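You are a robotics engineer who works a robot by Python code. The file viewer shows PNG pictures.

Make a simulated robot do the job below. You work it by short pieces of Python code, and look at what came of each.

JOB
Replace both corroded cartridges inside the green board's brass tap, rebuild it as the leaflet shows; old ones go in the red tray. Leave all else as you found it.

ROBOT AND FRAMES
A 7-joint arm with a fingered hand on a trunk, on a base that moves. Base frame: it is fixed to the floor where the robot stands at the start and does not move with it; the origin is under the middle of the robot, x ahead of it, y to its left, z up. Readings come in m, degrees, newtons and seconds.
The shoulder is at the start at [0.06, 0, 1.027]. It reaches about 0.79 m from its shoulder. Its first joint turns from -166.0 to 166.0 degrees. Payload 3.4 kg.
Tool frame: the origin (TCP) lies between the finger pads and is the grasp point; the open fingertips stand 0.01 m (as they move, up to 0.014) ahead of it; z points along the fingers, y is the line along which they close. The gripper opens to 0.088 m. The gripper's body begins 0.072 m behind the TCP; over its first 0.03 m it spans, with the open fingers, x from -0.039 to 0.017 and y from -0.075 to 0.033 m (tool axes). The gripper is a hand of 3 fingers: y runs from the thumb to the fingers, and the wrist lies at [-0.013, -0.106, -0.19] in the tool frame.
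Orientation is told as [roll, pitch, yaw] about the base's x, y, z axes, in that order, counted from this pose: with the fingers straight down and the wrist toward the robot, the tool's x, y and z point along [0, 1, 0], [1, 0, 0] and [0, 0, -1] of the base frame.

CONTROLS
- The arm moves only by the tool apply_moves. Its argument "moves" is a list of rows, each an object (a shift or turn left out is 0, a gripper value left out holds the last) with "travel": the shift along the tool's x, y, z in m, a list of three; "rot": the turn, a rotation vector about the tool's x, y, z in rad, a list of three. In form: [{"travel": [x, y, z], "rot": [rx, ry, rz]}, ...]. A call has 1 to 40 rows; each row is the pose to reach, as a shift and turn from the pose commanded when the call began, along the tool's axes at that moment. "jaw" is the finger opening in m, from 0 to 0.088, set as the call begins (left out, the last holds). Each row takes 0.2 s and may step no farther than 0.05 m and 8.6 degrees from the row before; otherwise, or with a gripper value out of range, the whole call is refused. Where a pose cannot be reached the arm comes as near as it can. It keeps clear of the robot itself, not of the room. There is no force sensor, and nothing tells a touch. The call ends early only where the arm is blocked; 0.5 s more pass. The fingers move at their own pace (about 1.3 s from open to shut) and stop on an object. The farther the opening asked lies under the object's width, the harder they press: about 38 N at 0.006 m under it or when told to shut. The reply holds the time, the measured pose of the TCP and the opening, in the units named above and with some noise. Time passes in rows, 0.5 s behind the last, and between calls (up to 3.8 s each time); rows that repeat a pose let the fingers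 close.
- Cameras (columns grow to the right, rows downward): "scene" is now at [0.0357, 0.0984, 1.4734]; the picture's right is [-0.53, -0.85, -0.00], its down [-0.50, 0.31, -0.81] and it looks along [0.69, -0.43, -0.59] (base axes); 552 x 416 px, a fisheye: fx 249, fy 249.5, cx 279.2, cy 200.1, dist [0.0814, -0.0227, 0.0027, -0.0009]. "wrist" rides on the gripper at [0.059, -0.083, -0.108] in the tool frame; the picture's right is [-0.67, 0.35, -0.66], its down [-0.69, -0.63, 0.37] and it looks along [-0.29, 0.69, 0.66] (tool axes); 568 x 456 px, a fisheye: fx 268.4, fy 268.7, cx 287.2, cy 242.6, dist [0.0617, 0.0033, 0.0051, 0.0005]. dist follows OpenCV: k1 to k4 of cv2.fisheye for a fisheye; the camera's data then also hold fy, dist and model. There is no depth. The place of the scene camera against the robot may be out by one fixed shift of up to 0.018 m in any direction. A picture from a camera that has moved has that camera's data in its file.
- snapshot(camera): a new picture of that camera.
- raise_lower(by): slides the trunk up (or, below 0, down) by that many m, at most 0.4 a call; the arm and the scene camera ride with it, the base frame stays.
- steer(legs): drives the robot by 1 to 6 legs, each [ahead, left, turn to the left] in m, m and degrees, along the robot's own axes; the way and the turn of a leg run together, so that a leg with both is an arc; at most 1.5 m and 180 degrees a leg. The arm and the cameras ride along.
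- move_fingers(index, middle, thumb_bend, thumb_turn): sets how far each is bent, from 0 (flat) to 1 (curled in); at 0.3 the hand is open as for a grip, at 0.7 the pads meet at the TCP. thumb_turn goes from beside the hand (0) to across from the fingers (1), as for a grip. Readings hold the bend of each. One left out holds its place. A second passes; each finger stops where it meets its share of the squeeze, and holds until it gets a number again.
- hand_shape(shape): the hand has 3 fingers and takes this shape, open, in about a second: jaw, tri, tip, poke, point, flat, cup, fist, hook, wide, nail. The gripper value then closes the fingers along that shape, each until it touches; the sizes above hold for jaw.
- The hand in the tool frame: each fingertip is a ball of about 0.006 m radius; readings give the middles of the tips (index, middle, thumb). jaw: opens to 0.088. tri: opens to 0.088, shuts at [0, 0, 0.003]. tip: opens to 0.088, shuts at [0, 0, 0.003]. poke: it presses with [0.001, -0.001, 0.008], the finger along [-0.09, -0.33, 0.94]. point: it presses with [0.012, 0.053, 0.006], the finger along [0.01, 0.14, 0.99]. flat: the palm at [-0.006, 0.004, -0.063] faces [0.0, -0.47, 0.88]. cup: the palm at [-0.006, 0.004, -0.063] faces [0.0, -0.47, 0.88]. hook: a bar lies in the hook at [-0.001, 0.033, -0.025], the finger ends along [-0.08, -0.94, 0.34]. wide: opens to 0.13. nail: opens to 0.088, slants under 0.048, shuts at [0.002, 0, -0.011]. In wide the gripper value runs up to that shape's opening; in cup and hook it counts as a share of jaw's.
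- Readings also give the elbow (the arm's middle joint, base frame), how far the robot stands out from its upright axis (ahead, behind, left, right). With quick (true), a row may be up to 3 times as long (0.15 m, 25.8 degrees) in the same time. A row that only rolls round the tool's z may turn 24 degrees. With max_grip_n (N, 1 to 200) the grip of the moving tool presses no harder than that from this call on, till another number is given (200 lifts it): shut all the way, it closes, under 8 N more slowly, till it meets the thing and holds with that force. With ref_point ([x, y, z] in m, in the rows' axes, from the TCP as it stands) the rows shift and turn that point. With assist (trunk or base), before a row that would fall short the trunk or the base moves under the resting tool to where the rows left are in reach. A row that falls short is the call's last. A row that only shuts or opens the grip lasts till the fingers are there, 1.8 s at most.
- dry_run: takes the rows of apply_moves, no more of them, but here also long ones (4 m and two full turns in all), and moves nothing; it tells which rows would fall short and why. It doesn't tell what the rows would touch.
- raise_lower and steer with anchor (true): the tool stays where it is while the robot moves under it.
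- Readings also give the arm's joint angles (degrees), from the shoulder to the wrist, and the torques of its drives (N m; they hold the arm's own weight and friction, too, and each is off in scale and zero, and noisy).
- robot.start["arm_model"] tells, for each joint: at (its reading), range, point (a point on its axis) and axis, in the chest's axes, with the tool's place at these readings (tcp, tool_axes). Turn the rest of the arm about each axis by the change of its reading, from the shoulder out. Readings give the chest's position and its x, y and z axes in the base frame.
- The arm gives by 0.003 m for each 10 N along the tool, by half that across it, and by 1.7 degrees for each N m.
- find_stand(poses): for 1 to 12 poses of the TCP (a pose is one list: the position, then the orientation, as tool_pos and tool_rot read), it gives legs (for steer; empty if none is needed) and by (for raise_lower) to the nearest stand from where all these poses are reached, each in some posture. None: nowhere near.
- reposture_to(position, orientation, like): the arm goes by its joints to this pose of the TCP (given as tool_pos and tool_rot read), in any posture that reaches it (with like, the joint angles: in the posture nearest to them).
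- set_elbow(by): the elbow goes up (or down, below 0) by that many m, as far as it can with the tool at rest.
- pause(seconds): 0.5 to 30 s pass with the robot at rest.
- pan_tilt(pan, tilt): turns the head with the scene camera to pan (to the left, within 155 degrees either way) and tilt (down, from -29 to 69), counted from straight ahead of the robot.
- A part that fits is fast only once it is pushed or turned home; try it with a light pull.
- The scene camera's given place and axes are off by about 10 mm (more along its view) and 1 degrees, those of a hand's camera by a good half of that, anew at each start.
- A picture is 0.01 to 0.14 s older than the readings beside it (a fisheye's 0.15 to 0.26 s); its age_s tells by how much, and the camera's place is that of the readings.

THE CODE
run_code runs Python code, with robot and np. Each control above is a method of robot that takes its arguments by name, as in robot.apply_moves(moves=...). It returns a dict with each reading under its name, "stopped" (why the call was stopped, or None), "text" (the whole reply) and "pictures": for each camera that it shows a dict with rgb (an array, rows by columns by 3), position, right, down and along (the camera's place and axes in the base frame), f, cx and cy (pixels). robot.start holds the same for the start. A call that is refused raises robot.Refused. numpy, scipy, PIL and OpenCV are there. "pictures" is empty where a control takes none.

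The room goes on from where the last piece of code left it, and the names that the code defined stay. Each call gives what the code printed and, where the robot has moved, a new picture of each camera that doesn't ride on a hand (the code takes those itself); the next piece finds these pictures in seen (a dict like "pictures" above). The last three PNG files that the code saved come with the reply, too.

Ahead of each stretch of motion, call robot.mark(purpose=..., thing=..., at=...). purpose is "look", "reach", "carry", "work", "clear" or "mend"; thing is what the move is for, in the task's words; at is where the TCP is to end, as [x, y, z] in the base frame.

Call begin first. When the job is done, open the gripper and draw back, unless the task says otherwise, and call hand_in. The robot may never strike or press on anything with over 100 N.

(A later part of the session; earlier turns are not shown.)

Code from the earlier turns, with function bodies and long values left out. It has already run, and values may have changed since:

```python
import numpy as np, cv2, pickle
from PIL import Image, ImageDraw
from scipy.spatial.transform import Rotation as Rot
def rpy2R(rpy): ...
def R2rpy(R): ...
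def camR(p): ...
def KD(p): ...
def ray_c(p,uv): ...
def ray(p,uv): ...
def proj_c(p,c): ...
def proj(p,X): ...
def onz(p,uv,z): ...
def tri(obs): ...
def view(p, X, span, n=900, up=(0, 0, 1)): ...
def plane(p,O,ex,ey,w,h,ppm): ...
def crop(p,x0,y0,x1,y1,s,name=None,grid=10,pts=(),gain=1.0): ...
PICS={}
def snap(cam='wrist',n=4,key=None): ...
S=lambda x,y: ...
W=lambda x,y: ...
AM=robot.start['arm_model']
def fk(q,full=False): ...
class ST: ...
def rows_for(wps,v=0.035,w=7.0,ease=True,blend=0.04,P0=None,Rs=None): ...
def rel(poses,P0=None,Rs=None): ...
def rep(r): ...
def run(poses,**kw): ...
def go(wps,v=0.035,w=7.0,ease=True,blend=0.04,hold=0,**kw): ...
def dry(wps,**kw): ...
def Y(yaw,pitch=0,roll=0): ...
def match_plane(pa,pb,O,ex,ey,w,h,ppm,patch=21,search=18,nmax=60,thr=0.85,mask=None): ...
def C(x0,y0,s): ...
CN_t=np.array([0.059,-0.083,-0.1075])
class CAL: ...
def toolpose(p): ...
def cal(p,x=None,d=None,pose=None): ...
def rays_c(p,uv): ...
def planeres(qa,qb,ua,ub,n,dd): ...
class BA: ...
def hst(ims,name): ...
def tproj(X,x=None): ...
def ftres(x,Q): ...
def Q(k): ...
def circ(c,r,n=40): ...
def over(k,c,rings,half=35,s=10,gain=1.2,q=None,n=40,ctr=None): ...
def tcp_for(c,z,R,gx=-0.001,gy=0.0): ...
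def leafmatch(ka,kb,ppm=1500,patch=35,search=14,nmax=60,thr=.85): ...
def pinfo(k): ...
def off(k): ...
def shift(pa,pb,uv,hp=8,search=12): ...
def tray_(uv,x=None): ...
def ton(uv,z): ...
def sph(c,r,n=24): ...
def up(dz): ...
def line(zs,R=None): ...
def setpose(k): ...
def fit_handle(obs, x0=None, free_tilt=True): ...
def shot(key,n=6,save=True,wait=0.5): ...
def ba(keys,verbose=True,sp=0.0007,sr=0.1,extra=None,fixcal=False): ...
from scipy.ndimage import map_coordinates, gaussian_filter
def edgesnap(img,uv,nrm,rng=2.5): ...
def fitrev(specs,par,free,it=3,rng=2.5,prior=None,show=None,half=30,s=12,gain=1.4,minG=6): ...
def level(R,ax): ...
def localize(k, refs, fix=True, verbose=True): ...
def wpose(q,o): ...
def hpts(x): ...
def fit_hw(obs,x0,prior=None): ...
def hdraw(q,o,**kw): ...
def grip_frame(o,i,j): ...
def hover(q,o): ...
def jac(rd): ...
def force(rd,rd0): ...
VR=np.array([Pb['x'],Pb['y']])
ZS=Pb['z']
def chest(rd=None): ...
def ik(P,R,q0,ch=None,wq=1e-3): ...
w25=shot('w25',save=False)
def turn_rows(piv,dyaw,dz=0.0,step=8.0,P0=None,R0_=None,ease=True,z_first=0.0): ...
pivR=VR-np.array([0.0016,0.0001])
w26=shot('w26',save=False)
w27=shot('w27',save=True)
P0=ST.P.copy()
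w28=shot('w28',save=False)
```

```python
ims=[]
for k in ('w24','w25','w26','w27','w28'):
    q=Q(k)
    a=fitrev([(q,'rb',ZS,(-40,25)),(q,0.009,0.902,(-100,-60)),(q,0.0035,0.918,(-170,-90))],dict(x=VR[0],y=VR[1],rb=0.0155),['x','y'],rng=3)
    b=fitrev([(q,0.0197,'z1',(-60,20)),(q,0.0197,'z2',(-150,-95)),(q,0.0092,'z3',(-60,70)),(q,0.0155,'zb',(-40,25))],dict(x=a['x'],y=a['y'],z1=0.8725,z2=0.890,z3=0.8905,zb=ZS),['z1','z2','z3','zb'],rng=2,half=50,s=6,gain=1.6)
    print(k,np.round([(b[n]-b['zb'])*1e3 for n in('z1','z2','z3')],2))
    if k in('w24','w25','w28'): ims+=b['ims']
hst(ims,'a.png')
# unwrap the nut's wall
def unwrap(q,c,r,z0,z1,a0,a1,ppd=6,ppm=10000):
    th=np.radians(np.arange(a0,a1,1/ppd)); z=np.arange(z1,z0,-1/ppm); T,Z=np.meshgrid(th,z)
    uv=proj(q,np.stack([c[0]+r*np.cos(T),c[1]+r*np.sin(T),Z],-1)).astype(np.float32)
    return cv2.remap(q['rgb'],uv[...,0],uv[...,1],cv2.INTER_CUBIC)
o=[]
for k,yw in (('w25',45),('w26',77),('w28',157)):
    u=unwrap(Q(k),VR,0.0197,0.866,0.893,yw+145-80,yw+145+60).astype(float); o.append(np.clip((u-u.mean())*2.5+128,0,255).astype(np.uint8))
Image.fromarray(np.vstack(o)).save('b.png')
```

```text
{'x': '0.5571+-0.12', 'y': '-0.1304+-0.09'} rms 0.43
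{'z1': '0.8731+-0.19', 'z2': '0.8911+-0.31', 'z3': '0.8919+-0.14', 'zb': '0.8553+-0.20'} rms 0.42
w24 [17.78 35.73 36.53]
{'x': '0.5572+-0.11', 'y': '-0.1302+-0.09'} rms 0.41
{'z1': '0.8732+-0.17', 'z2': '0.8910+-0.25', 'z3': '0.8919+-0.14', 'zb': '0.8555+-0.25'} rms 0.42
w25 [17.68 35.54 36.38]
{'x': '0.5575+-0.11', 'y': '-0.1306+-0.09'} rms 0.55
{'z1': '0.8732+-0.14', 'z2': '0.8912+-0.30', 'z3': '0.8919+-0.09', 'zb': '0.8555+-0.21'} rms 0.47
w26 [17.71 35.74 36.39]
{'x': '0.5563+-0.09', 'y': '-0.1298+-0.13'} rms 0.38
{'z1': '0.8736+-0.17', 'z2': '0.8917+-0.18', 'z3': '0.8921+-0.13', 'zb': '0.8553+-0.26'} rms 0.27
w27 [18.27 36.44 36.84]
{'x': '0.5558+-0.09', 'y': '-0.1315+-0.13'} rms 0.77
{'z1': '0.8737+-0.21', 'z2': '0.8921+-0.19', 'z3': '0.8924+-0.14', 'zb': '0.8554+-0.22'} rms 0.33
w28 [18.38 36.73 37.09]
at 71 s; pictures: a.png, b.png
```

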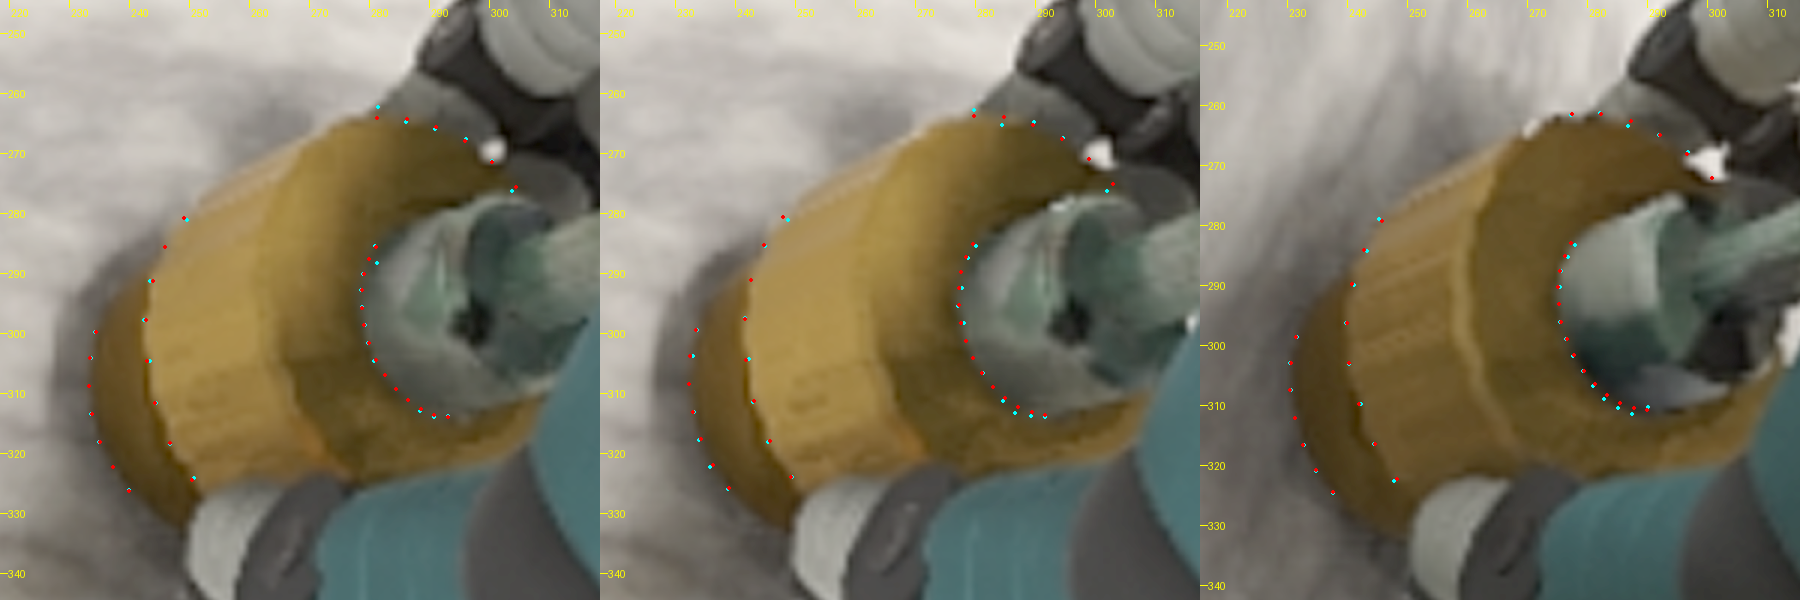

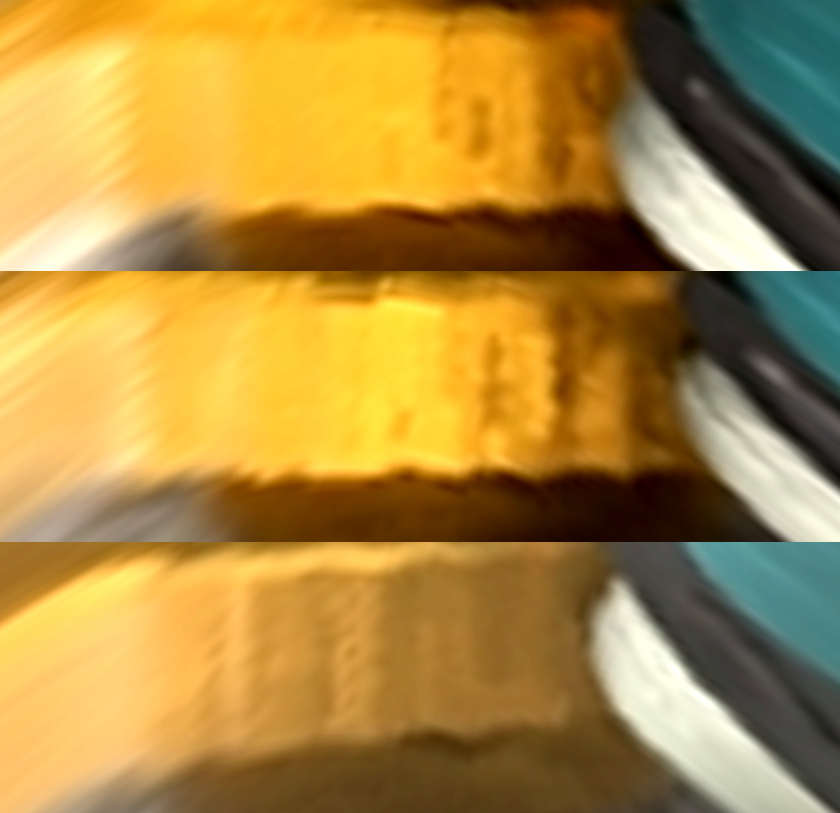

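```python
P0=ST.P+np.array([0,0,-0.004])
r=run([(ST.P+[0,0,-0.003],ST.R),(P0,ST.R)],jaw=0.054)
w29=shot('w29',save=False)
OFFa=np.array([0.0016,0.0001,0.0003])
G=tcp_for(VR,0.8845,Y(38),gx=-0.001,gy=-0.001)-OFFa
ps=turn_rows(pivR,38-157,step=20); e=G-ps[-1][0]; ps=[(p+e*(i+1)/len(ps),R_) for i,(p,R_) in enumerate(ps)]
r=run(ps)
w30=shot('w30',save=False); q30=localize('w30',['w6','w2'])
ims=[]
def nutz(k,c,show=False,zoff=0.0):
    q=Q(k)
    a=fitrev([(q,'rb',ZS,(-40,25)),(q,0.009,0.902,(-100,-60)),(q,0.0035,0.918,(-170,-90))],dict(x=c[0],y=c[1],rb=0.0155),['x','y'],rng=3)
    b=fitrev([(q,0.0197,'z1',(-60,20)),(q,0.0197,'z2',(-150,-95)),(q,0.0092,'z3',(-60,70)),(q,0.0155,'zb',(-40,25))],dict(x=a['x'],y=a['y'],z1=0.8733+zoff,z2=0.891+zoff,z3=0.892+zoff,zb=ZS),['z1','z2','z3','zb'],rng=2,half=50,s=7,gain=1.6)
    print(k,'NUT',np.round([(b[n]-b['zb'])*1e3 for n in('z1','z2','z3')],2)); return b['ims']
hst(nutz('w29',VR)+nutz('w30',VR),'a.png')
```

```text
t 72.0 stop None pos [0.5557, -0.1304, 0.8853] rot [0.4, 0.0, 157.1] err mm [ 0.3 -0.1  0.3] deg [-0.4  0.2  0.1] grip 0.0547
   q [30.6, 41.5, 20.5, 81.0, -1.5, 94.8, -159.2] tq [-0.01, -10.8, 1.55, -3.91, 0.15, 0.41, 0.03] trunk 1.0264
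w29 read-cmd [ 1.1 -0.4  0.5] [-0.39  0.13  0.09] tips [[0.005, 0.0321, 0.0033], [-0.0091, 0.0334, 0.0026], [-0.0002, -0.0341, 0.0025]] grip 0.0537
t 74.3 stop None pos [0.5581, -0.1295, 0.8847] rot [0.2, 0.0, 38.0] err mm [ 1.7 -0.3  0.5] deg [0.2 0.1 0. ] grip 0.0537
   q [42.8, 10.3, 14.3, 126.8, 55.0, 35.7, -102.8] tq [0.17, -5.86, 0.53, -4.13, 0.34, 0.06, -0.04] trunk 1.0271
w30 read-cmd [ 1.5 -0.7  0.7] [-0.01  0.21  0.14] tips [[0.005, 0.0321, 0.0033], [-0.0091, 0.0334, 0.0026], [-0.0002, -0.0341, 0.0025]] grip 0.0537
w30 n [38, 56] d [ 0.2  0.4 -0.3] [ 0.04  0.01 -0.01] off [ 1.6 -0.3  0.4] rms 0.07
{'x': '0.5554+-0.08', 'y': '-0.1302+-0.14'} rms 0.35
{'z1': '0.8736+-0.17', 'z2': '0.8917+-0.40', 'z3': '0.8922+-0.12', 'zb': '0.8552+-0.28'} rms 0.33
w29 NUT [18.42 36.53 37.04]
{'x': '0.5576+-0.15', 'y': '-0.1306+-0.08'} rms 0.4
{'z1': '0.8732+-0.15', 'z2': '0.8906+-0.26', 'z3': '0.8921+-0.16', 'zb': '0.8550+-0.24'} rms 0.31
w30 NUT [18.21 35.56 37.1 ]
at 75 s; pictures: scene, a.png
```

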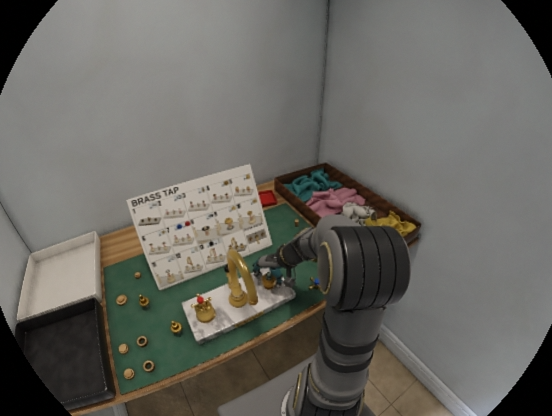

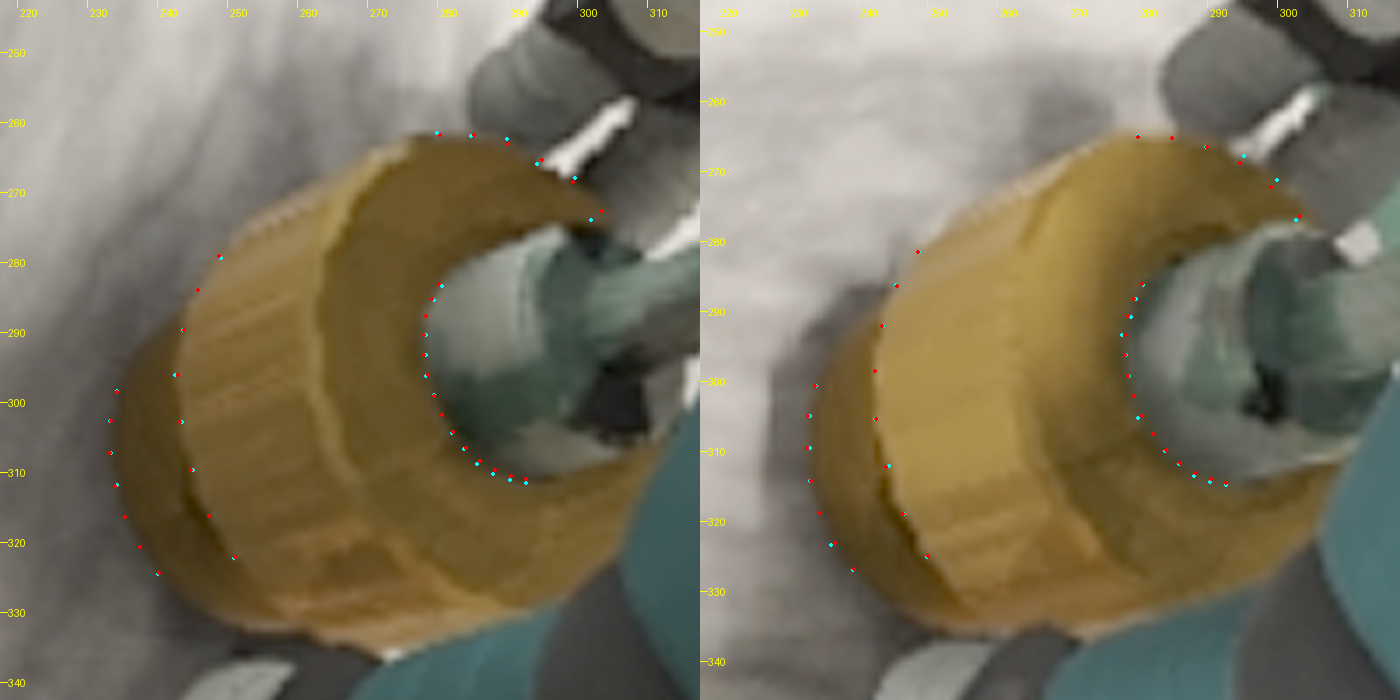

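```python
def appaxis(k,C_,z):
    q=Q(k); c=q['tR'].T@(np.array([*C_,z])-q['tP']); A_=PICS[k]['P']+PICS[k]['R']@c
    print(k,'c tool',np.round(c*1e3,1),'axis in command space',np.round(A_,4)); return A_[:2]
AR={157:appaxis('w29',(0.5554,-0.1302),0.882),38:appaxis('w30',(0.5576,-0.1306),0.882)}
def yawof(R): return R2rpy(R)[2]
def axis_at(A,yw):
    ks=sorted(A); return np.array([np.interp(yw,ks,[A[k][i] for k in ks]) for i in (0,1)])
def stroke(A,y1,z1,step=14,c=None,y0=None,P0=None):
    P0=ST.P if P0 is None else P0; y0=yawof(ST.R) if y0 is None else y0
    c0=Y(y0).T@(np.array([*axis_at(A,y0),P0[2]])-P0); c=c0 if c is None else np.array([c[0],c[1],0])
    T=abs(y1-y0)/step; n=int(np.ceil(T+1.0)); vel=np.minimum(1,np.minimum((np.arange(n)+1)/2.0,(n-np.arange(n))/2.0)); ss=np.cumsum(vel)/vel.sum()
    out=[]
    for s_ in ss:
        yw=y0+(y1-y0)*s_; R=Y(yw); out.append((np.array([*axis_at(A,yw),P0[2]+(z1-P0[2])*s_])-R@(c0+(c-c0)*s_),R))
    return out
r=run([(ST.P,ST.R)],jaw=0.0,max_grip_n=20); print(r['fingertips'])
r=run(stroke(AR,158,ST.P[2]+0.002))
w31=shot('w31',save=False)
print('F',force(w31['rd'],w29['rd']))
hst(nutz('w31',(0.5555,-0.1303),zoff=0.001),'a.png')
```

```text
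w29 c tool [-0.1  1.2  3.5] axis in command space [ 0.5543 -0.1298  0.8815]
w30 c tool [-0.6 -1.1  2.6] axis in command space [ 0.556  -0.1303  0.8816]
t 76.6 stop None pos [0.5583, -0.1299, 0.8842] rot [0.2, 0.1, 38.3] err mm [ 1.9 -0.7  0. ] deg [0.1 0.2 0.3] grip 0.032
   q [42.9, 10.4, 14.3, 126.7, 54.9, 35.8, -103.0] tq [-0.07, -6.56, 0.42, -4.22, 0.17, 0.2, 0.03] trunk 1.0271
[[0.0047, 0.0208, 0.0025], [-0.0094, 0.0202, 0.0023], [-0.0001, -0.0255, 0.0018]]
t 79.1 stop None pos [0.5551, -0.1309, 0.8845] rot [0.0, 0.2, 157.7] err mm [ 2.  -1.  -1.7] deg [-0.1 -0.2 -0.3] grip 0.0285
   q [31.6, 41.1, 21.9, 82.1, -2.3, 94.3, -159.4] tq [-0.33, -11.29, 1.85, -4.69, 0.17, 0.55, 0.02] trunk 1.0271
w31 read-cmd [ 2.6 -0.7 -1.5] [-0.1  -0.17 -0.22] tips [[0.006, 0.0198, 0.0035], [-0.0094, 0.0194, 0.0033], [-0.0001, -0.0255, 0.0018]] grip 0.0285
F [-0.9 -0.3 -2. ]
{'x': '0.5577+-0.08', 'y': '-0.1317+-0.15'} rms 0.37
{'z1': '0.8743+-0.16', 'z2': '0.8915+-0.26', 'z3': '0.8927+-0.13', 'zb': '0.8556+-0.33'} rms 0.21
w31 NUT [18.72 35.94 37.15]
at 80 s; pictures: scene, a.png
```

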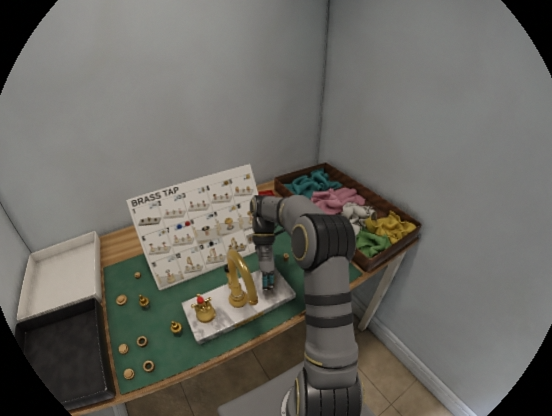

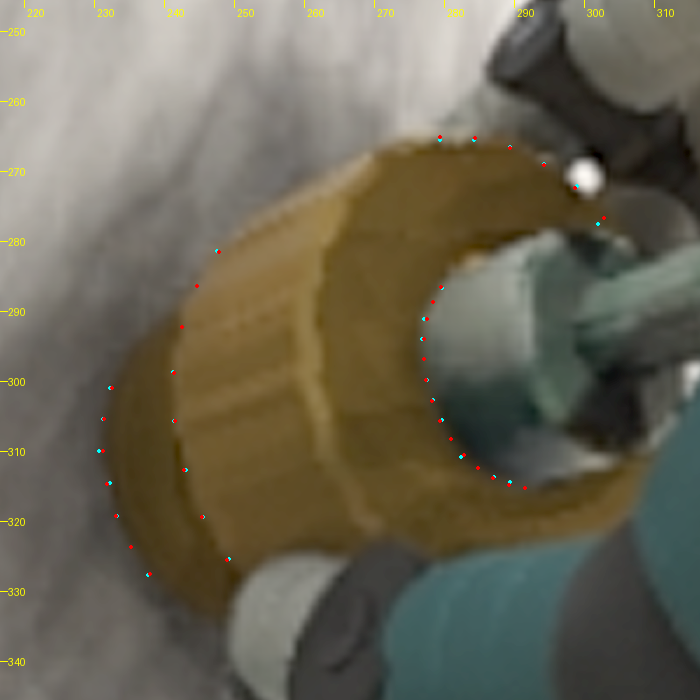

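```python
def meridian(k,c,rs=(0.0155,0.0197,0.009),a=(-15,25)):
    q=Q(k); az=np.arctan2(q['position'][1]-c[1],q['position'][0]-c[0]); th=az+np.radians(np.linspace(a[0],a[1],15)); out=[]
    zz=np.arange(0.848,0.912,0.0001)
    for r_ in rs:
        T,Z=np.meshgrid(th,zz); uv=proj(q,np.stack([c[0]+r_*np.cos(T),c[1]+r_*np.sin(T),Z],-1)).astype(np.float32)
        out.append(cv2.remap(q['rgb'].astype(np.float32),uv[...,0],uv[...,1],cv2.INTER_CUBIC).mean(1))
    return zz,out
def edge(zz,pr,z0,z1):
    g=np.linalg.norm(np.gradient(gaussian_filter(pr,(4,0)),axis=0),axis=1); m=(zz>z0)&(zz<z1); return zz[m][g[m].argmax()]
CS={'w24':(0.5571,-0.1304),'w25':(0.5572,-0.1302),'w26':(0.5575,-0.1306),'w30':(0.5576,-0.1306),'w27':(0.5563,-0.1298),'w28':(0.5558,-0.1315),'w29':(0.5554,-0.1302),'w31':(0.5577,-0.1317)}
strips=[]
for k,c_ in CS.items():
    zz,(pb,pn,pk)=meridian(k,c_,a=(-20,5))
    zb=edge(zz,pb,0.852,0.859); z1=edge(zz,pn,0.871,0.877); z3=edge(zz,pk,0.889,0.896); z4=edge(zz,pk,0.899,0.905)
    print(k,np.round(np.array([zb,z1-zb,z3-zb,z4-zb,z4-z3])*1e3,1))
    strips.append(np.hstack([np.repeat(np.roll(p_,-int(round((zb-ZS)*1e4)),0)[::-1,None],50,1) for p_ in (pb,pn,pk)]+[np.zeros((len(zz),10,3))]))
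Image.fromarray(np.clip(np.hstack(strips)*1.5,0,255).astype(np.uint8)).save('a.png')
```

```text
w24 [855.3  18.   36.3  49.3  13. ]
w25 [855.4  17.9  36.3  49.2  12.9]
w26 [855.5  17.9  36.   46.9  10.9]
w30 [855.   18.4  40.8  49.8   9. ]
w27 [855.5  18.1  39.4  49.2   9.8]
w28 [855.6  18.2  39.8  49.4   9.6]
w29 [855.1  18.5  36.8  49.7  12.9]
w31 [855.8  18.7  36.8  48.9  12.1]
at 80 s; pictures: a.png
```

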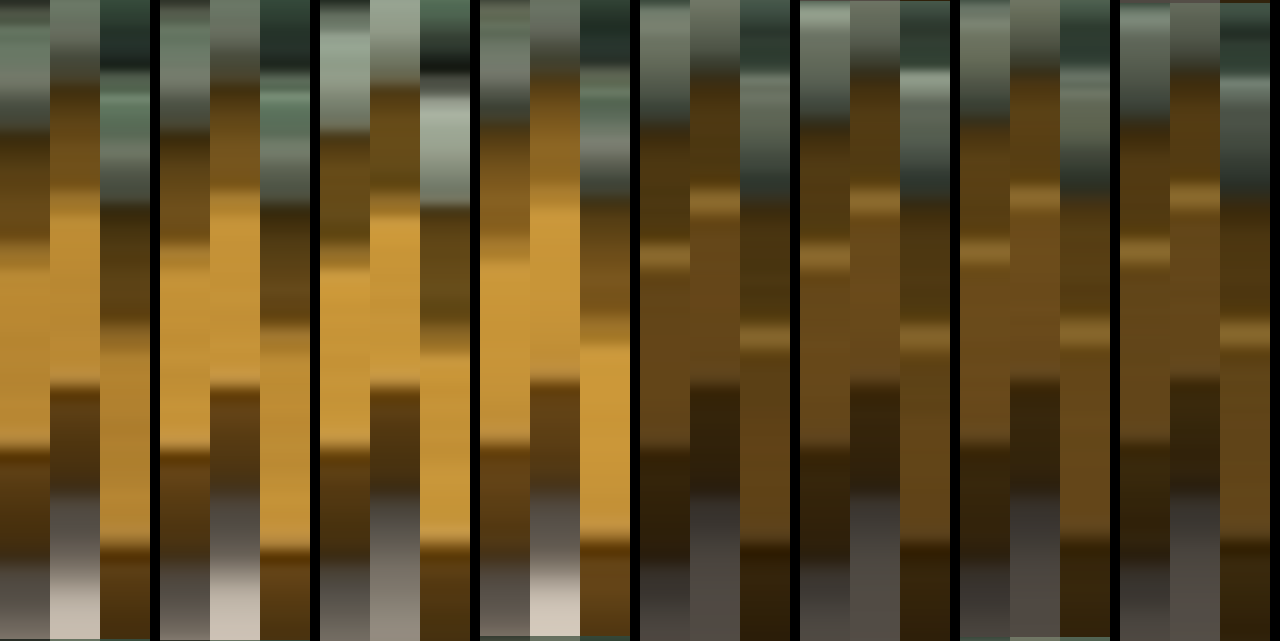

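```python
r=run(line([0.001,0.002,0.003,0.004]),max_grip_n=26)
w32=shot('w32',save=True)
print('F',force(w32['rd'],w29['rd']))
for n,uv in [('slabFR',(188,204)),('slabBR',(165,422)),('handle',(67,152)),('ball',(104,181)),('peg',(38,432)),('nutedge',(243,290))]:
    try: print(n,shift(w31,w32,uv,search=8))
    except Exception as e: print(n,'x')
hst([crop(w31,215,235,335,355,6,gain=1.5),crop(w32,215,235,335,355,6,gain=1.5)],'a.png')
```

```text
t 80.6 stop None pos [0.5548, -0.1293, 0.8871] rot [0.0, 0.1, 157.8] err mm [ 1.7  0.6 -3.1] deg [-0.  -0.1 -0.2] grip 0.0266
   q [31.6, 40.8, 21.9, 82.2, -2.1, 94.4, -159.3] tq [0.83, -14.88, 2.1, -6.59, 0.13, 1.68, 0.08] trunk 1.0255
w32 read-cmd [ 1.7 -0.4 -3.1] [-0.05 -0.01 -0.24] tips [[0.0054, 0.02, 0.0032], [-0.0088, 0.0192, 0.0036], [-0.0007, -0.0248, 0.0033]] grip 0.0261
F [ -0.9   1.  -12.8]
slabFR [-0.98  0.4   0.98]
slabBR [-0.88 -0.97  0.97]
handle [-0.08  1.29  0.87]
ball [-0.52  0.87  0.92]
peg [ 0.15 -0.92  0.99]
nutedge [-1.36  0.55  0.97]
at 81 s; pictures: scene, w.png, a.png
```

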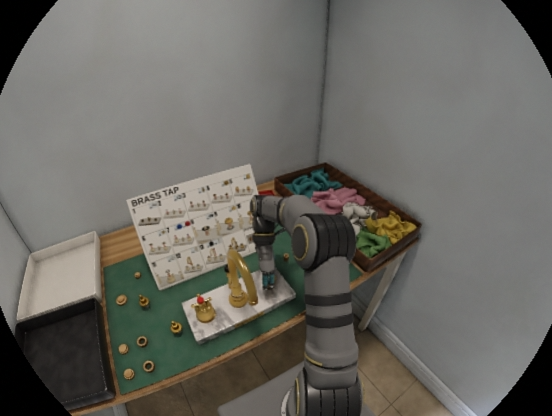

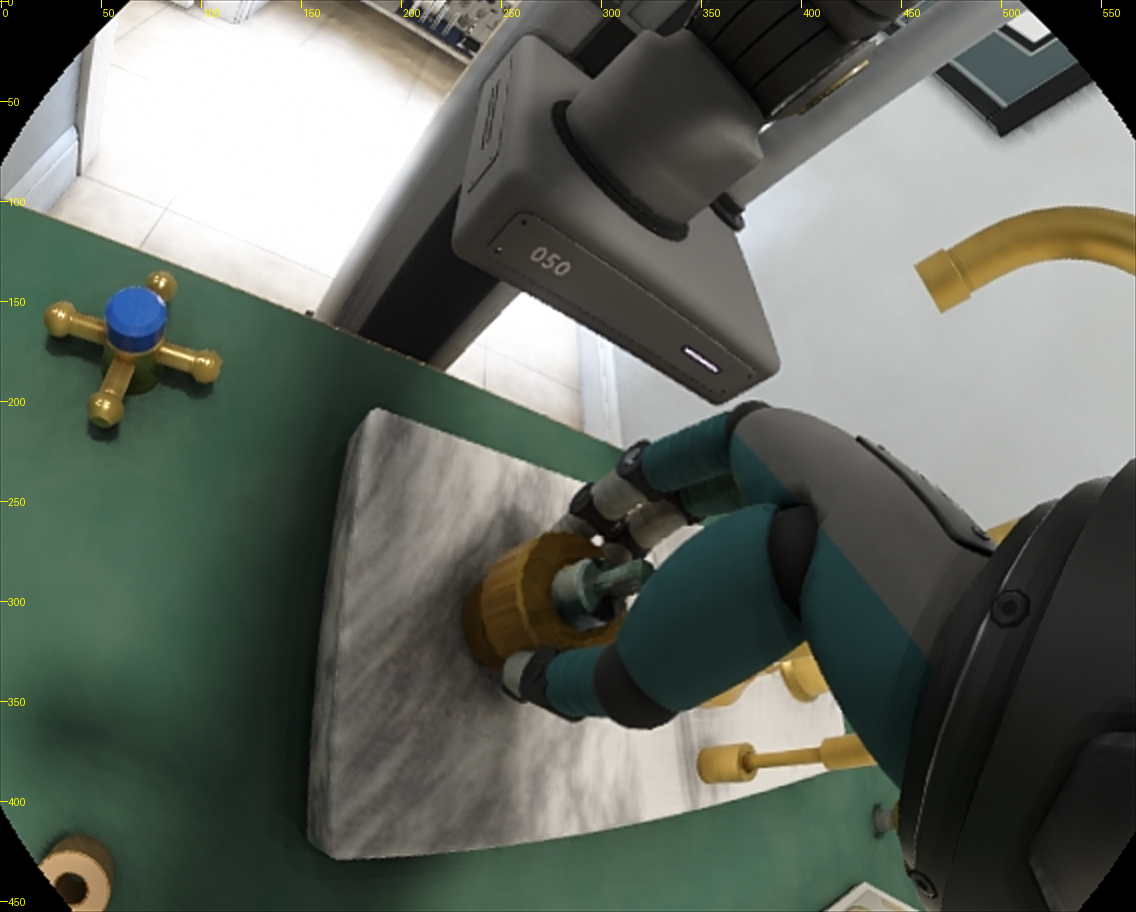

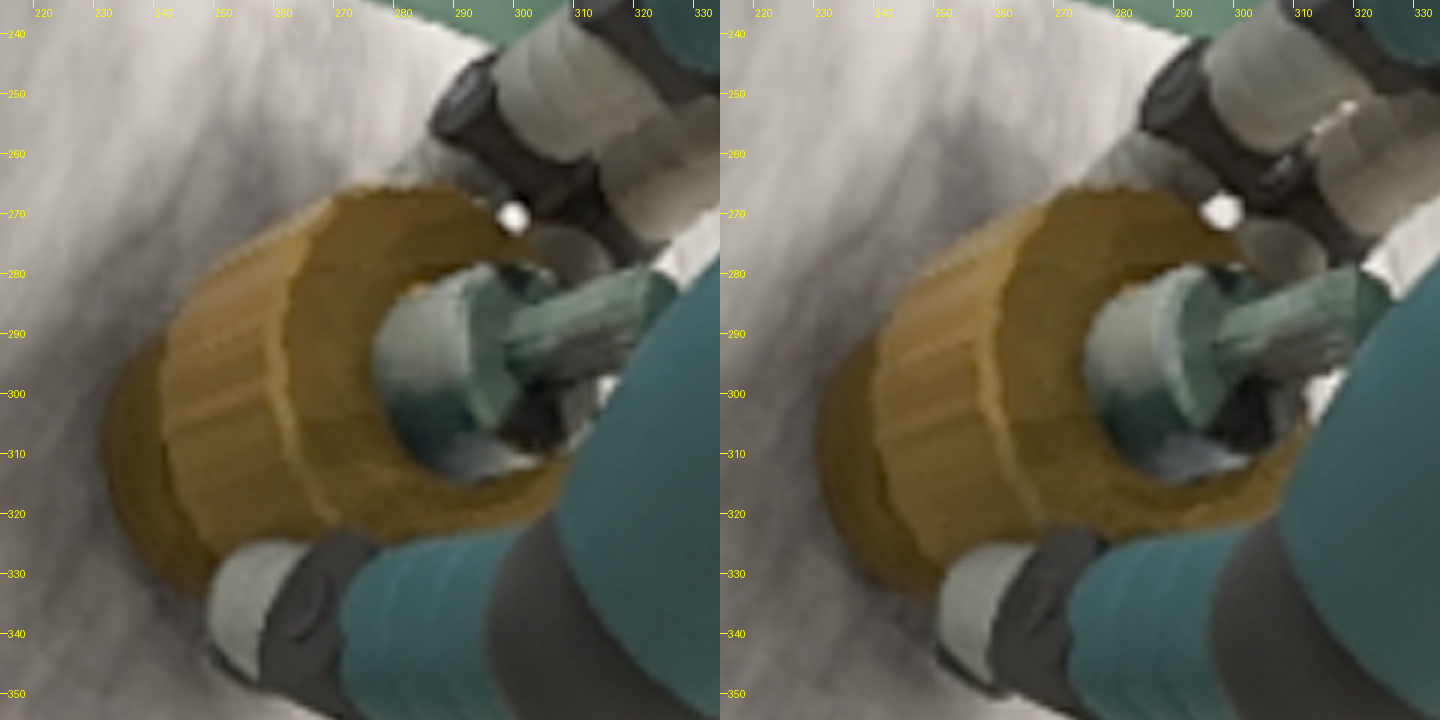

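```python
def nuth(k,c0):
    import io,contextlib
    with contextlib.redirect_stdout(io.StringIO()):
        q=Q(k); a=fitrev([(q,'rb',ZS,(-40,25)),(q,0.009,0.902,(-100,-60)),(q,0.0035,0.918,(-170,-90))],dict(x=c0[0],y=c0[1],rb=0.0155),['x','y'],rng=3)
    c_=(a['x'],a['y']); res=[]
    for aa in ((-35,-15),(-20,5),(0,20)):
        zz,(pb,pn,pk)=meridian(k,c_,a=aa)
        zb=edge(zz,pb,0.852,0.859); z1=edge(zz,pn,0.871,0.880); z4=edge(zz,pk,0.899,0.906)
        res.append([z1-zb,z4-zb])
    print(k,np.round(c_,4),np.round(np.array(res).T*1e3,1).tolist())
for k in ('w24','w25','w30','w27','w28','w29','w31','w32'): nuth(k,CS.get(k,(0.5565,-0.1315)))
def jac6(rd):
    q=rd['joint angles']; Rc=np.array(rd['chest axes']).T; R=np.eye(3); t=np.zeros(3); ax=[]; pt=[]
    for i in range(7):
        a=np.array(AM['axis'][i]); a=a/np.linalg.norm(a); p=np.array(AM['point'][i]); ax.append(R@a); pt.append(R@p+t)
        Ri=Rot.from_rotvec(a*np.radians(q[i]-AM['at'][i])).as_matrix(); t=t+R@(p-Ri@p); R=R@Ri
    P=R@np.array(AM['tcp'])+t
    return np.array([np.concatenate([Rc@np.cross(ax[i],P-pt[i]),Rc@ax[i]]) for i in range(7)])
def wrench(rd,rd0):
    dt=np.array(rd['joint torques'])-np.array(rd0['joint torques']); w=1/np.array([0.15,0.3,0.15,0.25,0.05,0.07,0.03])
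    A=np.vstack([jac6(rd)*w[:,None],np.hstack([np.zeros((2,3)),np.eye(3)[:2]/0.05])])
    return np.round(-np.linalg.lstsq(A,np.concatenate([dt*w,[0,0]]),rcond=None)[0],2)
for k in ('w27','w28','w31','w32'): print(k,wrench(PICS[k]['rd0'],w29['rd']),wrench(PICS[k]['rd'],w29['rd']))
```

```text
w24 [ 0.5571 -0.1304] [[17.4, 18.0, 18.1], [47.0, 49.4, 47.0]]
w25 [ 0.5572 -0.1302] [[17.3, 17.8, 18.2], [48.9, 49.2, 47.3]]
w30 [ 0.5576 -0.1306] [[17.8, 18.4, 18.7], [49.8, 49.8, 50.0]]
w27 [ 0.5563 -0.1298] [[18.4, 18.1, 18.2], [49.5, 49.2, 47.7]]
w28 [ 0.5558 -0.1315] [[18.3, 18.2, 18.1], [50.0, 49.5, 47.5]]
w29 [ 0.5554 -0.1303] [[18.6, 18.5, 18.3], [49.7, 49.6, 46.2]]
w31 [ 0.5577 -0.1318] [[19.1, 18.8, 18.8], [49.6, 48.9, 47.1]]
w32 [ 0.5556 -0.131 ] [[19.1, 18.9, 18.9], [50.0, 49.4, 47.6]]
w27 [-3.59  5.33 -0.42  0.06 -0.02 -0.15] [-3.51  5.36 -0.47  0.01 -0.   -0.04]
w28 [-2.81  4.79 -8.93  0.    0.01 -0.02] [-2.8   4.94 -8.43  0.01  0.    0.  ]
w31 [-0.64 -0.3  -2.35  0.04 -0.   -0.03] [-0.84 -0.2  -2.04 -0.02  0.01 -0.02]
w32 [-4.200e-01  1.710e+00 -1.292e+01 -4.000e-02  1.000e-02 -3.000e-02] [-9.500e-01  9.100e-01 -1.281e+01  2.000e-02 -1.000e-02 -3.000e-02]
at 81 s; pictures: none, as the robot has not moved
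```

```python
CG=(-0.0008,-0.0015)
def unscrew(A,ya,yb,zg,base,n=1,tag='',relax=0.0035):
    for i in range(n):
        P0=ST.P.copy(); P0[2]=zg
        ps=[(ST.P*0.4+P0*0.6,ST.R),(P0,ST.R)]
        run(ps+stroke(A,ya,zg+0.0005,step=21,c=CG,P0=P0),jaw=0.050)
        zg+=0.0005
        r=run([(ST.P,ST.R)],jaw=0.0,max_grip_n=18)
        r=run(stroke(A,yb,zg+0.004,step=16))
        F=wrench(r,base); print('   stroke',i,'W',F,r['fingertips'])
        if F[2]>-2.0: print('FREE?'); break
    return zg
zg=unscrew(AR,38,158,0.8852,w29['rd'],n=2)
w33=shot('w33',save=False); print(wrench(w33['rd'],w29['rd'])); nuth('w33',(0.5565,-0.1312))
crop(w33,215,235,335,355,7,'a.png',gain=1.5)
```

```text
t 83.3 stop None pos [0.5574, -0.1297, 0.8867] rot [0.0, 0.1, 37.7] err mm [ 0.8 -0.9  1. ] deg [-0.1  0.1 -0.3] grip 0.0505
   q [43.9, 9.9, 15.6, 126.9, 54.4, 35.6, -101.9] tq [-0.2, -6.44, 0.61, -4.02, 0.32, 0.08, 0.04] trunk 1.0267
t 84.8 stop None pos [0.5579, -0.1295, 0.8863] rot [0.0, 0.1, 37.9] err mm [ 1.3 -0.7  0.6] deg [-0.1  0.1 -0.1] grip 0.0316
   q [43.8, 10.0, 15.6, 126.8, 54.4, 35.6, -102.0] tq [0.29, -6.0, 0.32, -3.98, 0.19, 0.31, -0.02] trunk 1.0267
t 87.1 stop None pos [0.5532, -0.13, 0.8887] rot [-0.1, -0.2, 158.5] err mm [ 0.6 -0.1 -1. ] deg [0.2 0.1 0.5] grip 0.0277
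   q [30.7, 40.6, 20.7, 82.1, -1.6, 94.9, -160.4] tq [0.14, -12.03, 1.7, -6.44, -0.18, 0.5, -0.03] trunk 1.0267
   stroke 0 W [-2.87  1.46 -5.14  0.05 -0.02 -0.13] [[0.0069, 0.0192, 0.0044], [-0.0086, 0.0181, 0.0043], [0.0001, -0.0271, 0.0023]]
t 89.4 stop None pos [0.5573, -0.1286, 0.8861] rot [0.0, 0.1, 37.7] err mm [ 0.7  0.2 -0.1] deg [-0.1  0.1 -0.3] grip 0.0512
   q [42.5, 9.8, 14.1, 127.1, 55.0, 35.8, -102.5] tq [0.03, -6.5, 0.63, -4.03, 0.35, 0.08, 0.0] trunk 1.0267
t 90.9 stop None pos [0.5572, -0.1286, 0.8857] rot [-0.1, 0.0, 38.1] err mm [ 0.6  0.2 -0.5] deg [-0.1 -0.1  0.1] grip 0.0333
   q [42.6, 9.9, 14.1, 127.0, 54.9, 35.8, -102.7] tq [0.03, -6.18, 0.61, -4.57, 0.37, 0.18, 0.02] trunk 1.0267
t 93.2 stop None pos [0.5554, -0.1312, 0.8874] rot [0.2, -0.2, 158.0] err mm [ 2.8 -1.3 -2.8] deg [-0.1  0.3  0. ] grip 0.0288
   q [31.4, 41.0, 21.8, 81.7, -2.3, 95.1, -159.4] tq [-0.6, -12.81, 2.67, -6.23, 0.39, 1.04, -0.04] trunk 1.0267
   stroke 1 W [-1.49 -0.83 -7.98  0.04 -0.02 -0.13] [[0.0064, 0.0197, 0.003], [-0.0088, 0.0207, 0.0031], [-0.0002, -0.0254, 0.0035]]
w33 read-cmd [ 3.1 -1.  -2.1] [-0.16  0.23  0.03] tips [[0.0064, 0.0197, 0.003], [-0.0088, 0.0207, 0.0031], [-0.0002, -0.0254, 0.0035]] grip 0.0288
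[-1.5  -1.11 -8.2  -0.01  0.    0.01]
w33 [ 0.5569 -0.1312] [[20.2, 20.0, 19.9], [50.1, 49.4, 47.2]]
at 94 s; pictures: scene, a.png
```

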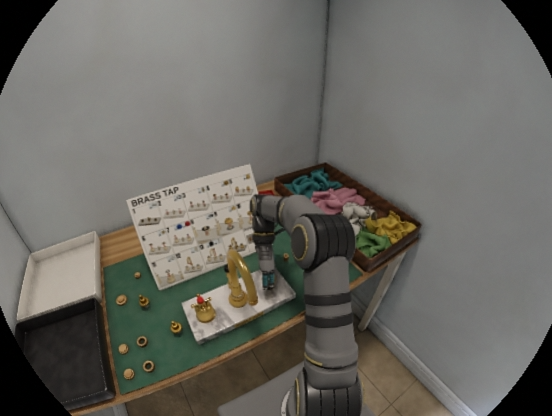

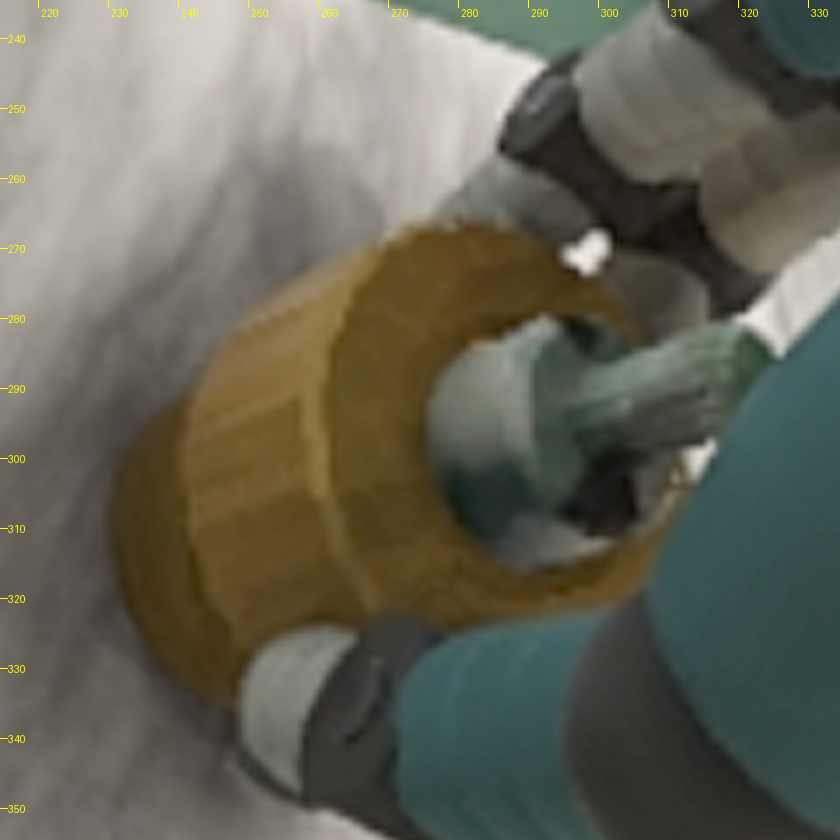

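```python
zg=unscrew(AR,38,158,zg,w29['rd'],n=3)
w34=shot('w34',save=False); print(wrench(w34['rd'],w29['rd'])); nuth('w34',(0.5565,-0.1312))
crop(w34,215,235,335,355,7,'a.png',gain=1.5)
```

```text
t 96.3 stop None pos [0.5578, -0.1288, 0.8865] rot [-0.4, -0.1, 37.9] err mm [ 1.2 -0.  -0.2] deg [-0.3 -0.3 -0.1] grip 0.0505
   q [43.8, 9.7, 15.5, 127.1, 55.0, 35.4, -102.6] tq [-0.17, -6.45, 0.26, -4.47, 0.19, 0.22, 0.03] trunk 1.027
t 98.1 stop None pos [0.5576, -0.1287, 0.8862] rot [-0.4, -0.1, 37.9] err mm [ 1.   0.1 -0.5] deg [-0.3 -0.3 -0.1] grip 0.0307
   q [43.8, 9.7, 15.5, 127.2, 55.0, 35.4, -102.7] tq [0.0, -6.42, 0.46, -3.97, 0.24, 0.23, 0.0] trunk 1.027
t 100.5 stop None pos [0.5529, -0.13, 0.8876] rot [0.0, -0.2, 158.1] err mm [ 0.3 -0.1 -3.1] deg [0.1 0.2 0.1] grip 0.0286
   q [32.2, 41.1, 22.9, 81.9, -2.7, 95.1, -159.2] tq [-1.21, -12.32, 3.04, -6.04, 0.72, 0.74, -0.02] trunk 1.0268
   stroke 0 W [-2.09 -2.39 -6.47  0.05 -0.02 -0.04] [[0.0052, 0.0201, 0.0043], [-0.0098, 0.0187, 0.0024], [0.0002, -0.0264, 0.0021]]
t 102.9 stop None pos [0.5579, -0.1283, 0.8869] rot [0.0, 0.2, 37.8] err mm [ 1.3  0.5 -0.3] deg [-0.1  0.2 -0.2] grip 0.0493
   q [44.8, 9.7, 16.5, 127.0, 54.2, 35.5, -101.8] tq [0.02, -6.19, 0.67, -4.24, 0.28, 0.15, -0.04] trunk 1.0264
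t 104.4 stop None pos [0.5582, -0.1288, 0.8867] rot [0.0, 0.1, 37.9] err mm [ 1.6 -0.  -0.5] deg [-0.1  0.1 -0.1] grip 0.0335
   q [44.8, 9.9, 16.5, 126.9, 54.1, 35.6, -102.0] tq [-0.04, -6.32, 0.66, -4.15, 0.28, 0.27, 0.02] trunk 1.0264
t 106.7 stop None pos [0.5541, -0.1289, 0.8888] rot [-0.3, 0.0, 158.0] err mm [ 1.5  1.  -2.4] deg [ 0.3 -0.1 -0. ] grip 0.0288
   q [32.9, 41.2, 23.8, 81.8, -3.0, 95.0, -158.8] tq [-0.53, -12.79, 2.78, -6.22, 0.33, 1.0, -0.04] trunk 1.0264
   stroke 1 W [-1.63 -0.64 -7.94  0.05 -0.02 -0.15] [[0.0056, 0.0212, 0.0037], [-0.0093, 0.0193, 0.0036], [0.0007, -0.0245, 0.0023]]
t 109.1 stop None pos [0.5586, -0.1293, 0.8881] rot [0.0, 0.1, 37.8] err mm [ 2.  -0.5  0.4] deg [-0.1  0.1 -0.2] grip 0.0516
   q [43.5, 9.7, 15.2, 126.9, 54.5, 35.7, -101.9] tq [0.31, -6.5, 0.49, -3.96, 0.35, 0.14, -0.02] trunk 1.027
t 110.8 stop None pos [0.5582, -0.1292, 0.8877] rot [0.0, 0.0, 38.1] err mm [ 1.6 -0.4  0. ] deg [0.  0.  0.1] grip 0.0292
   q [43.6, 9.8, 15.2, 126.9, 54.5, 35.9, -102.2] tq [0.18, -6.4, 0.64, -4.44, 0.45, 0.26, 0.01] trunk 1.027
t 113.2 stop None pos [0.5547, -0.1305, 0.8889] rot [-0.1, -0.2, 158.2] err mm [ 2.1 -0.6 -2.8] deg [0.2 0.1 0.2] grip 0.0291
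   q [32.2, 41.0, 22.8, 81.8, -2.7, 95.1, -159.3] tq [-0.54, -13.49, 2.75, -5.68, 0.67, 0.86, 0.01] trunk 1.027
   stroke 2 W [-1.75 -1.44 -7.85 -0.    0.01  0.02] [[0.0058, 0.0194, 0.0032], [-0.0101, 0.0179, 0.0031], [0.0, -0.0263, 0.0024]]
w34 read-cmd [ 1.8 -1.3 -2.6] [0.12 0.17 0.01] tips [[0.0058, 0.0194, 0.0032], [-0.0101, 0.0179, 0.0031], [0.0, -0.0263, 0.0024]] grip 0.0291
[-1.84 -1.92 -8.19 -0.02  0.   -0.02]
w34 [ 0.556  -0.1313] [[21.5, 21.2, 21.2], [49.6, 49.4, 46.9]]
at 114 s; pictures: scene, a.png
```

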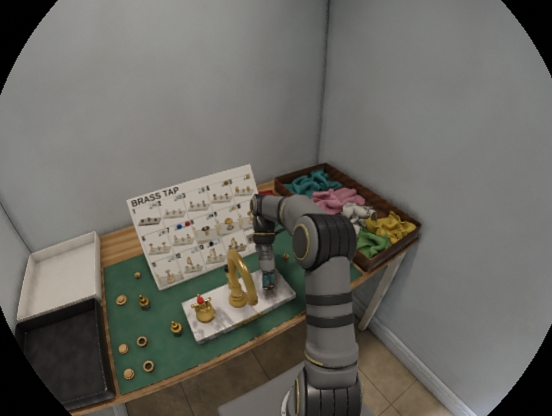

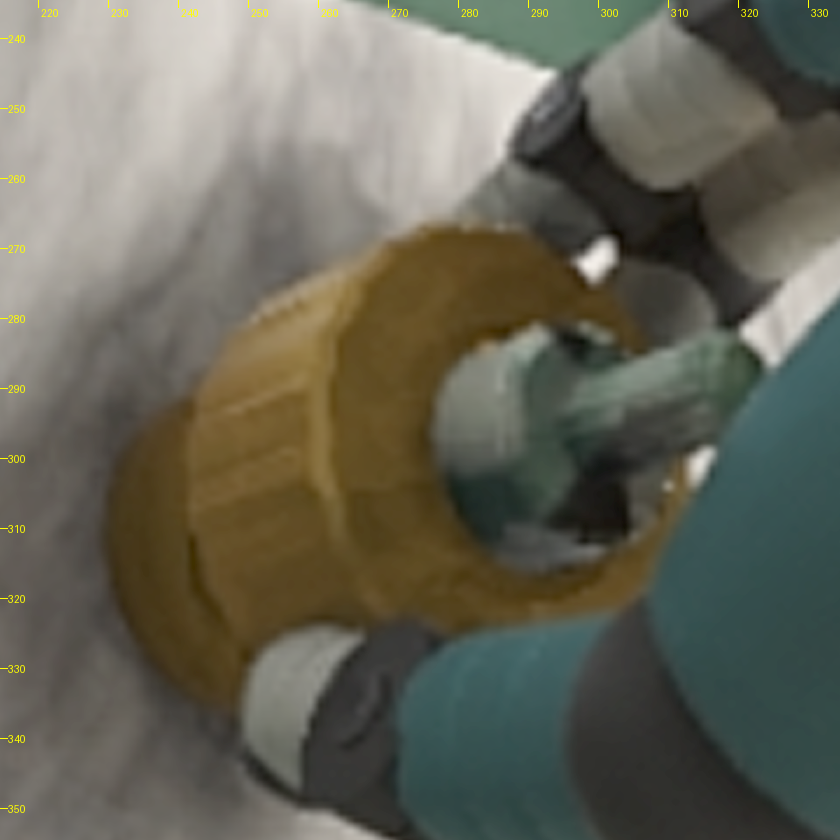

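```python
X,e=tri([(Q('w3'),W(161,290)),(Q('w4'),W(191,72)),(Q('w27'),W(928,280))]); print('spout mouth',X,e); SPM=X
for yw in (38,32,28):
    cpos=np.array([*VR,0.888])+Y(yw)@(CN_t+CAL.x[:3]); print(yw,np.round(cpos,3),np.linalg.norm((cpos-X)[:2]))
zg=unscrew(AR,34,164,zg,w29['rd'],n=3)
w35=shot('w35',save=False); print(wrench(w35['rd'],w29['rd']))
crop(w35,215,235,335,355,7,'a.png',gain=1.5)
```

```text
spout mouth [ 0.43560697 -0.0489599   1.00253431] [array([ 0.5, -0.2]), array([ 0.3, -0.4]), array([-0.6, -0.3])]
38 [ 0.453 -0.134  1.001] 0.0868693471218583
32 [ 0.453 -0.123  1.001] 0.07617418254357847
28 [ 0.454 -0.116  1.001] 0.06929845847745632
t 116.0 stop None pos [0.5577, -0.129, 0.8873] rot [0.1, 0.1, 34.0] err mm [ 0.9 -0.2 -0.9] deg [ 0.   0.1 -0. ] grip 0.0504
   q [44.2, 8.8, 16.4, 128.3, 55.8, 33.0, -99.7] tq [-0.16, -6.15, 0.68, -4.09, 0.31, 0.06, 0.04] trunk 1.0273
t 117.7 stop None pos [0.558, -0.1288, 0.8874] rot [0.0, 0.2, 34.1] err mm [ 1.2  0.  -0.8] deg [-0.1  0.2  0.1] grip 0.0308
   q [44.3, 8.8, 16.4, 128.3, 55.8, 33.0, -99.8] tq [0.18, -5.83, 0.39, -4.15, 0.25, 0.18, -0.01] trunk 1.0273
t 120.2 stop None pos [0.5538, -0.1315, 0.8897] rot [-0.1, -0.2, 164.0] err mm [ 1.2 -1.4 -2.5] deg [ 0.2  0.2 -0. ] grip 0.0293
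   q [31.8, 41.4, 24.2, 81.6, -6.0, 96.2, -162.5] tq [-0.88, -13.33, 3.09, -5.7, 0.45, 0.94, -0.06] trunk 1.0263
   stroke 0 W [-1.7  -1.59 -8.01  0.06 -0.   -0.15] [[0.0051, 0.0196, 0.003], [-0.0091, 0.0189, 0.0043], [0.0004, -0.0267, 0.0022]]
t 122.8 stop None pos [0.5564, -0.129, 0.8884] rot [-0.3, 0.0, 33.7] err mm [-0.4 -0.2 -0.3] deg [-0.2 -0.2 -0.3] grip 0.052
   q [45.2, 8.1, 17.5, 128.9, 56.3, 32.6, -100.0] tq [0.02, -5.33, 0.39, -4.55, 0.19, 0.16, -0.03] trunk 1.0271
t 124.3 stop None pos [0.5564, -0.1291, 0.8879] rot [-0.3, -0.3, 34.1] err mm [-0.4 -0.3 -0.8] deg [-0.1 -0.4  0.1] grip 0.0314
   q [45.3, 8.3, 17.5, 128.8, 56.3, 32.7, -100.2] tq [0.44, -6.52, 0.28, -5.14, 0.5, -0.12, -0.04] trunk 1.0271
t 126.8 stop None pos [0.5534, -0.1317, 0.8912] rot [0.0, -0.1, 163.7] err mm [ 0.8 -1.6 -1.5] deg [ 0.   0.1 -0.3] grip 0.0285
   q [32.4, 41.4, 24.9, 81.6, -6.4, 96.3, -162.1] tq [-1.7, -12.9, 4.28, -6.44, 1.08, 0.93, -0.12] trunk 1.0271
   stroke 1 W [-2.47 -4.19 -9.13  0.04 -0.02 -0.12] [[0.0057, 0.0197, 0.0031], [-0.0087, 0.0205, 0.0042], [0.0011, -0.0258, 0.0032]]
t 129.3 stop None pos [0.557, -0.1275, 0.8883] rot [0.3, 0.0, 33.8] err mm [ 0.2  1.3 -0.9] deg [ 0.2  0.2 -0.2] grip 0.0514
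   q [43.5, 8.4, 15.7, 128.5, 56.2, 33.2, -99.6] tq [-0.14, -6.09, 0.29, -4.64, 0.18, 0.16, 0.05] trunk 1.0284
t 130.7 stop None pos [0.5572, -0.1272, 0.8883] rot [0.2, 0.0, 34.0] err mm [ 0.4  1.6 -0.9] deg [0.2 0.1 0. ] grip 0.0322
   q [43.5, 8.4, 15.7, 128.4, 56.1, 33.3, -99.8] tq [0.5, -6.23, 0.03, -4.35, 0.3, -0.1, -0.03] trunk 1.0284
t 133.2 stop None pos [0.5541, -0.1303, 0.8897] rot [0.1, -0.3, 163.7] err mm [ 1.5 -0.2 -3.5] deg [-0.   0.3 -0.3] grip 0.0289
   q [31.5, 41.3, 23.5, 81.5, -5.7, 96.4, -162.6] tq [-0.99, -12.18, 3.18, -5.9, 0.55, 0.81, -0.09] trunk 1.0281
   stroke 2 W [-1.83 -2.07 -6.48  0.04 -0.02 -0.14] [[0.0066, 0.0189, 0.0034], [-0.0085, 0.02, 0.0036], [0.0008, -0.0269, 0.0022]]
w35 read-cmd [ 1.5 -0.7 -2.9] [-0.02  0.34 -0.06] tips [[0.0066, 0.0189, 0.0034], [-0.0085, 0.02, 0.0036], [0.0008, -0.0269, 0.0022]] grip 0.0289
[-2.01 -2.02 -6.59 -0.   -0.   -0.03]
at 134 s; pictures: scene, a.png
```

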